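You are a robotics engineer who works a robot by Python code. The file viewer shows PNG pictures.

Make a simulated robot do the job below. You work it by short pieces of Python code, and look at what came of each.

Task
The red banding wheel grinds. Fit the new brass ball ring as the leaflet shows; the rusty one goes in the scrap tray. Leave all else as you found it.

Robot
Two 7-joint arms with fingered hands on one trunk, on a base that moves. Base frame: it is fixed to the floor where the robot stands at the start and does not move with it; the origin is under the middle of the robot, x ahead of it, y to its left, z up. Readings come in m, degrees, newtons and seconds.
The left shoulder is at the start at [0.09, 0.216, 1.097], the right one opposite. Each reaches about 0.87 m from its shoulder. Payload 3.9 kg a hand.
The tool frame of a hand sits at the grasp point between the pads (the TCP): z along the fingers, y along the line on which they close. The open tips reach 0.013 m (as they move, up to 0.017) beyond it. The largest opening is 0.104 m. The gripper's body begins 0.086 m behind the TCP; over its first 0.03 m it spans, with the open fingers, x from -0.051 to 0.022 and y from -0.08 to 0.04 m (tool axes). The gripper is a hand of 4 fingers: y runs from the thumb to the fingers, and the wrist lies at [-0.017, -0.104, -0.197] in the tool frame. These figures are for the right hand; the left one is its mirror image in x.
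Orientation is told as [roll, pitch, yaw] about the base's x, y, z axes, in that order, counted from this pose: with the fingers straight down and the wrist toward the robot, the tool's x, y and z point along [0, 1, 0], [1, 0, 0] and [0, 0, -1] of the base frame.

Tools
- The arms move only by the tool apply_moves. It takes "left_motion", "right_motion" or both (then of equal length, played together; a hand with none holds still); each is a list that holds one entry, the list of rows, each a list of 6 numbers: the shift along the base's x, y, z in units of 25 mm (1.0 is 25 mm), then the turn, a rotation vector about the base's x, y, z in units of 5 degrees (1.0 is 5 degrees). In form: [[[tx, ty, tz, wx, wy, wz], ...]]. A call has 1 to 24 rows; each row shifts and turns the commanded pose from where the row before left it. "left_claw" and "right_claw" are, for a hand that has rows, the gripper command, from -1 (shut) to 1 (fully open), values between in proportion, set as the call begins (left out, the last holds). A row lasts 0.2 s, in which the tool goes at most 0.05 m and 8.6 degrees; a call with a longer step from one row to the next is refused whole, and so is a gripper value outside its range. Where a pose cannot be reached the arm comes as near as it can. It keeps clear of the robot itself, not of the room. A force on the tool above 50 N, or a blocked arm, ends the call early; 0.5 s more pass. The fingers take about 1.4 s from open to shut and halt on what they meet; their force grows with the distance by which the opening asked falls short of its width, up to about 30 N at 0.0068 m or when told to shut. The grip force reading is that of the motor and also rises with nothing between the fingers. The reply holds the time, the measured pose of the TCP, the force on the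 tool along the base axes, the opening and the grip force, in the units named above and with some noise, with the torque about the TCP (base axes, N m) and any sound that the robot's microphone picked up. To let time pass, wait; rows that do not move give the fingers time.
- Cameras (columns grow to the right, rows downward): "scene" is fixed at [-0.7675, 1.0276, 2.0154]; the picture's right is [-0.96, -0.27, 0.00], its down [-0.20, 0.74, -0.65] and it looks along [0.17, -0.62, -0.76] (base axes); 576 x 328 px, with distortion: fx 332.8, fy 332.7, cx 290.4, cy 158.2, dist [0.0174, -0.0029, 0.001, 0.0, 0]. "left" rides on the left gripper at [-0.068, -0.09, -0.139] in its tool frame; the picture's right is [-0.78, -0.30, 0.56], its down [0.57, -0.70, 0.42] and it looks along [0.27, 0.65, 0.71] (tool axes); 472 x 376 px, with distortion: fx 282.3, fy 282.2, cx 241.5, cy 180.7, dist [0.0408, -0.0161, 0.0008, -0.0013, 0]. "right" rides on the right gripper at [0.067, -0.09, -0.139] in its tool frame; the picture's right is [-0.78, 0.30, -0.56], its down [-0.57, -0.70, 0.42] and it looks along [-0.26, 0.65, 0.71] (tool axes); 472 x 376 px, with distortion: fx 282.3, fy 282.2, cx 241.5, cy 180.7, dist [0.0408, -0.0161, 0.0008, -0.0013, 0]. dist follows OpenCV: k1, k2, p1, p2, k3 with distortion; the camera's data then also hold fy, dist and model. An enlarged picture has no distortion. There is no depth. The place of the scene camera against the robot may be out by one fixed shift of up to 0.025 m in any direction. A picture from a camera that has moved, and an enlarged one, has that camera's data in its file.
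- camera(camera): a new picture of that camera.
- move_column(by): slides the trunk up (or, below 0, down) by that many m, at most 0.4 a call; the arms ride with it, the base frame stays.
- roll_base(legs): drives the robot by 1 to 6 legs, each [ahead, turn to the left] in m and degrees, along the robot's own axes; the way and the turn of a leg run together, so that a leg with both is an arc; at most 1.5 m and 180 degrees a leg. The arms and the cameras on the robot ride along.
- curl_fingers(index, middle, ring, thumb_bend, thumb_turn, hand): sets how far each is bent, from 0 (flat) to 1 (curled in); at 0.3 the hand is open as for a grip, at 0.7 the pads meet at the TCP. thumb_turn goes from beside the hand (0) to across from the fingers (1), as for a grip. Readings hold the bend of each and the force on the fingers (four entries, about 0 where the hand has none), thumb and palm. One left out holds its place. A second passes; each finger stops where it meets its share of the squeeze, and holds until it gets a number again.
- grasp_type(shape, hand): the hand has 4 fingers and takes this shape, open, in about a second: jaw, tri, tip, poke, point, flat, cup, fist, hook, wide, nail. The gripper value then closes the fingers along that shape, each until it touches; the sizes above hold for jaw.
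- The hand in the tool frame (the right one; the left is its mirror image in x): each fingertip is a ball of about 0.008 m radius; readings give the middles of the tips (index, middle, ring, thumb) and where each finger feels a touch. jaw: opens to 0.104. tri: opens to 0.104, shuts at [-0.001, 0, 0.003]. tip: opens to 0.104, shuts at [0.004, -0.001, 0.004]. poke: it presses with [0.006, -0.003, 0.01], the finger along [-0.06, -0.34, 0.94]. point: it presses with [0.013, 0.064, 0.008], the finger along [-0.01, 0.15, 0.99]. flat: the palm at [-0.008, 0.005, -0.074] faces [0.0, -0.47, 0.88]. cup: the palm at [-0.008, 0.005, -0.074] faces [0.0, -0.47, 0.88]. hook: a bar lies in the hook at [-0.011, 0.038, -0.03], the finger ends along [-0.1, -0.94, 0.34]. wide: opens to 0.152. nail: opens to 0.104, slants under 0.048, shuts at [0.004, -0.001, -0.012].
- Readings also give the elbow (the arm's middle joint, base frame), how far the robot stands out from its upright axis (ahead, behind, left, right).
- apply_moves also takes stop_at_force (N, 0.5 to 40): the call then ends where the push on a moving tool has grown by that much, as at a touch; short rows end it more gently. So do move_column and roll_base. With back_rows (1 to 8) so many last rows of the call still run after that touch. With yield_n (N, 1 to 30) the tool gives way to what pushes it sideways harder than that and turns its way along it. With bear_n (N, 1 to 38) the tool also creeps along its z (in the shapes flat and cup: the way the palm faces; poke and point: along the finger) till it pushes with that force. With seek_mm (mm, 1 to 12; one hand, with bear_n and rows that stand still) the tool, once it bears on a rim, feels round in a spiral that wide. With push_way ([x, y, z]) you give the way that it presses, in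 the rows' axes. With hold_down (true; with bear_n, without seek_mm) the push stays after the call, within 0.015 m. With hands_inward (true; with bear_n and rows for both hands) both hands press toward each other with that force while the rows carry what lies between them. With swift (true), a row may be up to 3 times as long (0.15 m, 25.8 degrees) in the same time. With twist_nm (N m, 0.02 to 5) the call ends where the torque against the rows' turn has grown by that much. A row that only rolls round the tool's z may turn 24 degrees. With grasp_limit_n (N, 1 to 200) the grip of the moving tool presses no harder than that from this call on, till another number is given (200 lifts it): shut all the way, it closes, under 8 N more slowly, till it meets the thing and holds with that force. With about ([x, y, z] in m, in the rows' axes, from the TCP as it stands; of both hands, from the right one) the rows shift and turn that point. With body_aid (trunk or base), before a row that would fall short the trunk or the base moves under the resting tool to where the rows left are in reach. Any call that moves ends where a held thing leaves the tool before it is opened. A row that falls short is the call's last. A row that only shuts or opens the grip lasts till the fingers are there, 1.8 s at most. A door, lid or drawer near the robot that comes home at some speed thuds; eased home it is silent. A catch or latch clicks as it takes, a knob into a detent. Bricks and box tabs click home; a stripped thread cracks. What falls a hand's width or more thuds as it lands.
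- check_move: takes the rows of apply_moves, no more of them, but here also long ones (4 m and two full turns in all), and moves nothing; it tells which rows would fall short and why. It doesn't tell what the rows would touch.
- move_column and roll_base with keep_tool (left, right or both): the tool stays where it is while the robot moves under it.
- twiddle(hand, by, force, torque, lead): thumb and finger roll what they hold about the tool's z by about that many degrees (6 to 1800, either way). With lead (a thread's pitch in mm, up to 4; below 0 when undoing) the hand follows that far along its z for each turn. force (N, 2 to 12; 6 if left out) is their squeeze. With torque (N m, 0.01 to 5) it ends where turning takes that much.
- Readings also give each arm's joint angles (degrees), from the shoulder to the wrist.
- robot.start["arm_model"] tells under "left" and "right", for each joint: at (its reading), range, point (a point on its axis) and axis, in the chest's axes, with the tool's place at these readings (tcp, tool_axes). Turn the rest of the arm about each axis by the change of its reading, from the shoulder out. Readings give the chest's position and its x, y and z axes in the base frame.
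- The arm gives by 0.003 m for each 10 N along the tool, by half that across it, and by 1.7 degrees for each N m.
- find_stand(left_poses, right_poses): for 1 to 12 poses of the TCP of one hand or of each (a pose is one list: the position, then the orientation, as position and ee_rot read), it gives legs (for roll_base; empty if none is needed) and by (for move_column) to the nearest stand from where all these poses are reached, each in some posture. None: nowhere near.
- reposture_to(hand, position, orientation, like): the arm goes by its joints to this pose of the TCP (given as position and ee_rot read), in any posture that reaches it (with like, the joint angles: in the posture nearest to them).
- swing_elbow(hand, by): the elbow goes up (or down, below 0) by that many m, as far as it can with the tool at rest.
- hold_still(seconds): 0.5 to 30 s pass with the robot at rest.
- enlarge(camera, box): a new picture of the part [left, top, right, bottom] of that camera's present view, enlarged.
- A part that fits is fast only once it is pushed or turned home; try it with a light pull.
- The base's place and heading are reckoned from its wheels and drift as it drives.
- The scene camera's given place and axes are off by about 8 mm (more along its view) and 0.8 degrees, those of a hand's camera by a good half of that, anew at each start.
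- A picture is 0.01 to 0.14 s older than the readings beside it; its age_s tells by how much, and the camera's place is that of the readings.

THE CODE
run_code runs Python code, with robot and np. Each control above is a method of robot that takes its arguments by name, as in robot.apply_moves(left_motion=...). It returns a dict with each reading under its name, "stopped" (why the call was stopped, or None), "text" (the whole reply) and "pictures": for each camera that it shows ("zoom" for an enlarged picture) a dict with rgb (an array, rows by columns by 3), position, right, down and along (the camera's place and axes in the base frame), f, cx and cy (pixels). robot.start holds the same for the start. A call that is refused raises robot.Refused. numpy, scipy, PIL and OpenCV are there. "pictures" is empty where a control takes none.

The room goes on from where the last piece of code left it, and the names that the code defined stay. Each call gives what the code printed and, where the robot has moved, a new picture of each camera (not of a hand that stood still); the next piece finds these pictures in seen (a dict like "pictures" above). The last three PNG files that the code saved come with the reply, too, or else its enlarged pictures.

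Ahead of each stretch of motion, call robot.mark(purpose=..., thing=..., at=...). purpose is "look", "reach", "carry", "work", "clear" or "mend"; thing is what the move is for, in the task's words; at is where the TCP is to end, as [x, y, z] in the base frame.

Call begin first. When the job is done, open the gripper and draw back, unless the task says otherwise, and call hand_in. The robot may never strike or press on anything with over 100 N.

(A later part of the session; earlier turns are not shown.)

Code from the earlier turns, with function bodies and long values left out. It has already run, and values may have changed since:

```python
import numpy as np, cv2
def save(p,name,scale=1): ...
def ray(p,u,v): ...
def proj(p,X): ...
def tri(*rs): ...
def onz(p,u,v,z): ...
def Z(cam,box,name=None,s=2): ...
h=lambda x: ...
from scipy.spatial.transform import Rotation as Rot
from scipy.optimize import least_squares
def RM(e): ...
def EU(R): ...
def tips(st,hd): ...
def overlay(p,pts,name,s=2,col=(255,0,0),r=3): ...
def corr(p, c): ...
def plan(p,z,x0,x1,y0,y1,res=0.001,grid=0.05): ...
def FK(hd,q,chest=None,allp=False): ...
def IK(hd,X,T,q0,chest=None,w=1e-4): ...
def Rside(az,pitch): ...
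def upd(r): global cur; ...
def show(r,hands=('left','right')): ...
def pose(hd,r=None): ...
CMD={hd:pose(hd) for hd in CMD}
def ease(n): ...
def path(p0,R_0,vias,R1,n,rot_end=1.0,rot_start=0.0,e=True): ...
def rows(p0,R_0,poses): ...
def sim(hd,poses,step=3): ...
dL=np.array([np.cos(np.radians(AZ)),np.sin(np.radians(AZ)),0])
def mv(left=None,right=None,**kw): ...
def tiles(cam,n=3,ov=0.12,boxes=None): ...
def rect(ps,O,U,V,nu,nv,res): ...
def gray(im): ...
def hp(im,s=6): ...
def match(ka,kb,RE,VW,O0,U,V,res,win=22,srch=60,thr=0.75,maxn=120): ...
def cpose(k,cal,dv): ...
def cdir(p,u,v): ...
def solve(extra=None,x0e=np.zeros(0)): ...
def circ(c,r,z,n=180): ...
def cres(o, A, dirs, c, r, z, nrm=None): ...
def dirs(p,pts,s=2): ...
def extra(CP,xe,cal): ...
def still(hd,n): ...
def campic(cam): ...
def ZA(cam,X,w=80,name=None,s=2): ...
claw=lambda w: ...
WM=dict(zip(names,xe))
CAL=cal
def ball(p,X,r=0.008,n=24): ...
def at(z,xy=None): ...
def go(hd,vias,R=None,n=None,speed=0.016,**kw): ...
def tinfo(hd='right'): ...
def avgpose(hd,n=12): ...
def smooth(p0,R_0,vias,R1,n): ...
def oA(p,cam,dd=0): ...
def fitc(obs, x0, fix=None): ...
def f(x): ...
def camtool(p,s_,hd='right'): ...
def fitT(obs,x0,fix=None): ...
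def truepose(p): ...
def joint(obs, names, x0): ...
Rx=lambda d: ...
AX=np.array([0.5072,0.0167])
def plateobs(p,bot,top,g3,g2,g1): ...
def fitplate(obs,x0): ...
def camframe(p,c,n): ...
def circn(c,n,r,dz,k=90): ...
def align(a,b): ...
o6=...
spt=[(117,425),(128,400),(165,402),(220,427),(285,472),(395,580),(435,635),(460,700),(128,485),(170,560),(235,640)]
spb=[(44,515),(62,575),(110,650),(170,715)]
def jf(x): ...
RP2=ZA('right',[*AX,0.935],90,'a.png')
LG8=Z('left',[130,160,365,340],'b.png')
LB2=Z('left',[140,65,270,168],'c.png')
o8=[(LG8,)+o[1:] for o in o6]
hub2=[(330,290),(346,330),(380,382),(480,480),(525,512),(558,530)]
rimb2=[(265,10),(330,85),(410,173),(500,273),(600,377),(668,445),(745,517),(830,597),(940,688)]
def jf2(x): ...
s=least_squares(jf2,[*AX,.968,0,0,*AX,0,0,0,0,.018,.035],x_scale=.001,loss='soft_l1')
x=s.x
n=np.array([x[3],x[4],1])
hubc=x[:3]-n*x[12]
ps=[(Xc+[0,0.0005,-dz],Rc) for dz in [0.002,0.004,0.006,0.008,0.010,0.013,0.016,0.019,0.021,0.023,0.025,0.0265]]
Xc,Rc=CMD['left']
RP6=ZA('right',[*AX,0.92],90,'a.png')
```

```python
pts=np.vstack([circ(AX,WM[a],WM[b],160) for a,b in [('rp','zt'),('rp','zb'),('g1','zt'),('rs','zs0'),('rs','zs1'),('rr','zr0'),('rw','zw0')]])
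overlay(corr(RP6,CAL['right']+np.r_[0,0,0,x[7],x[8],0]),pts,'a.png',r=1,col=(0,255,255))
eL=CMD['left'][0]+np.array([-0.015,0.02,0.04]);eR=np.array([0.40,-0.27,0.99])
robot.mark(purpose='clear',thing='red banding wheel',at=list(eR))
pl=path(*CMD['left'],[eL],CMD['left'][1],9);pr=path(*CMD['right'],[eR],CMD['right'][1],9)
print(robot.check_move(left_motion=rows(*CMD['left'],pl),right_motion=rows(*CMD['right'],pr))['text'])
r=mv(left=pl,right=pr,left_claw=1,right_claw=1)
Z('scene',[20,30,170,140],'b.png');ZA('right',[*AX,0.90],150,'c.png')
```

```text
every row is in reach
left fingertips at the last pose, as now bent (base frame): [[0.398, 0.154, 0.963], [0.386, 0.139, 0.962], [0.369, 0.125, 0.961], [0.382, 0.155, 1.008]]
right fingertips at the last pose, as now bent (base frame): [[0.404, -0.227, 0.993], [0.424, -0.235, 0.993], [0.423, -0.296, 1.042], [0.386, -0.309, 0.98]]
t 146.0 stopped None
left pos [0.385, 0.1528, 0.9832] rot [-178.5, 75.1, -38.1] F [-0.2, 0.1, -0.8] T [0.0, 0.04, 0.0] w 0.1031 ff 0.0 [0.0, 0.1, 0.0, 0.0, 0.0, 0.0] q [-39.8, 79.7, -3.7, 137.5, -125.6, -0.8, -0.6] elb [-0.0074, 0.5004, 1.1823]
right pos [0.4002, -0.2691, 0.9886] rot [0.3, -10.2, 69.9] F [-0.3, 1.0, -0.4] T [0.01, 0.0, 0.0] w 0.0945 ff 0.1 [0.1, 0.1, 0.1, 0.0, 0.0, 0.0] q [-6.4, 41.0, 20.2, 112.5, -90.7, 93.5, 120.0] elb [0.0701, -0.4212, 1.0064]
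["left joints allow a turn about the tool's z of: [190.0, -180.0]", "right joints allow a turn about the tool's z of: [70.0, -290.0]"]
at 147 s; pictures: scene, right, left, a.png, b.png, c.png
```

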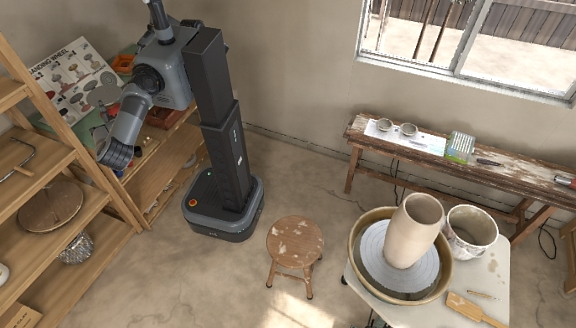

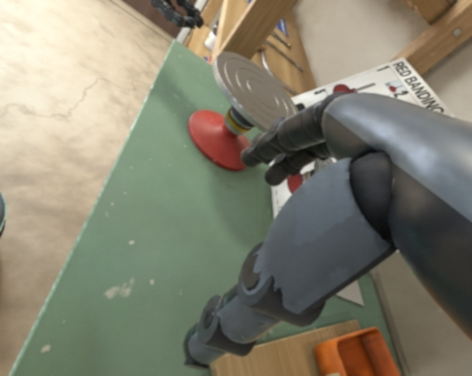

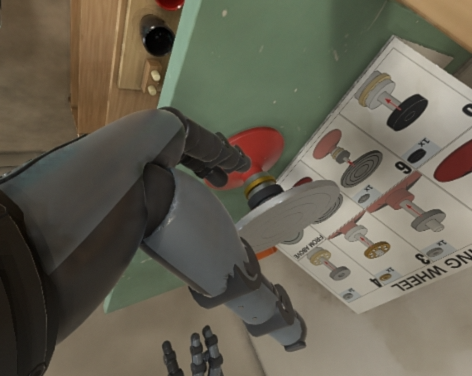

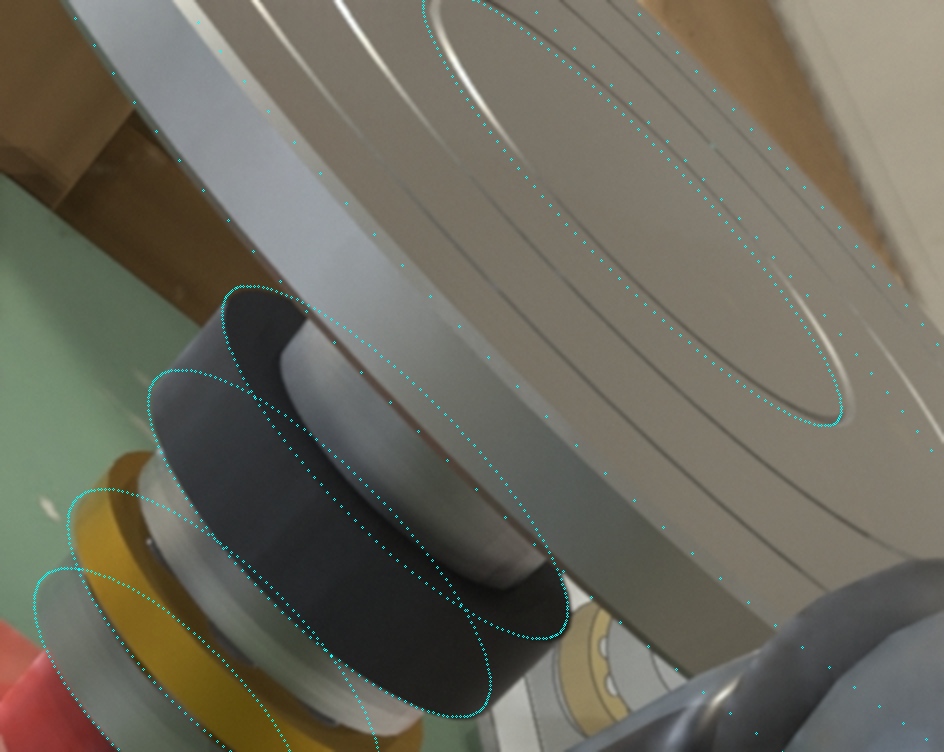

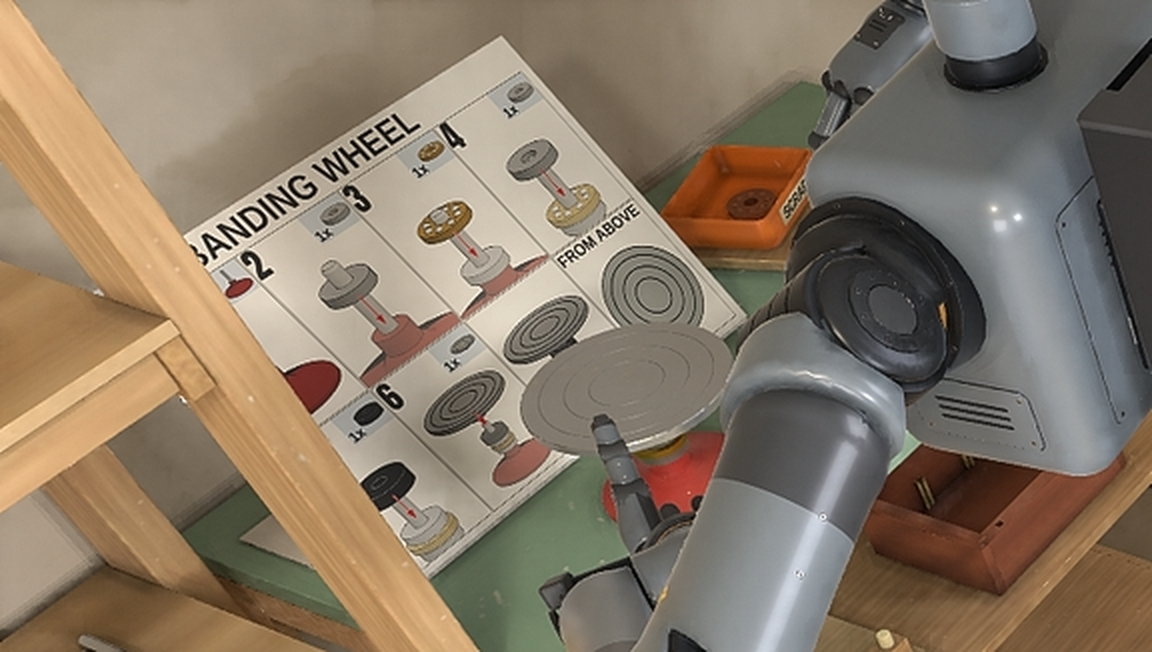

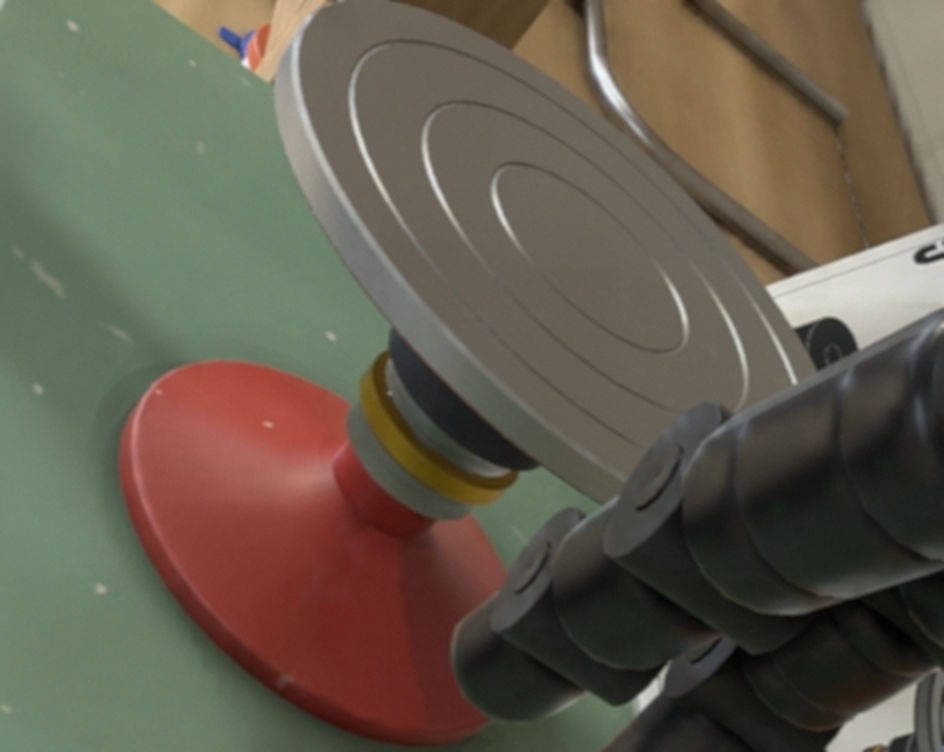

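Request:
hand_in()

```text
Handed in.
```

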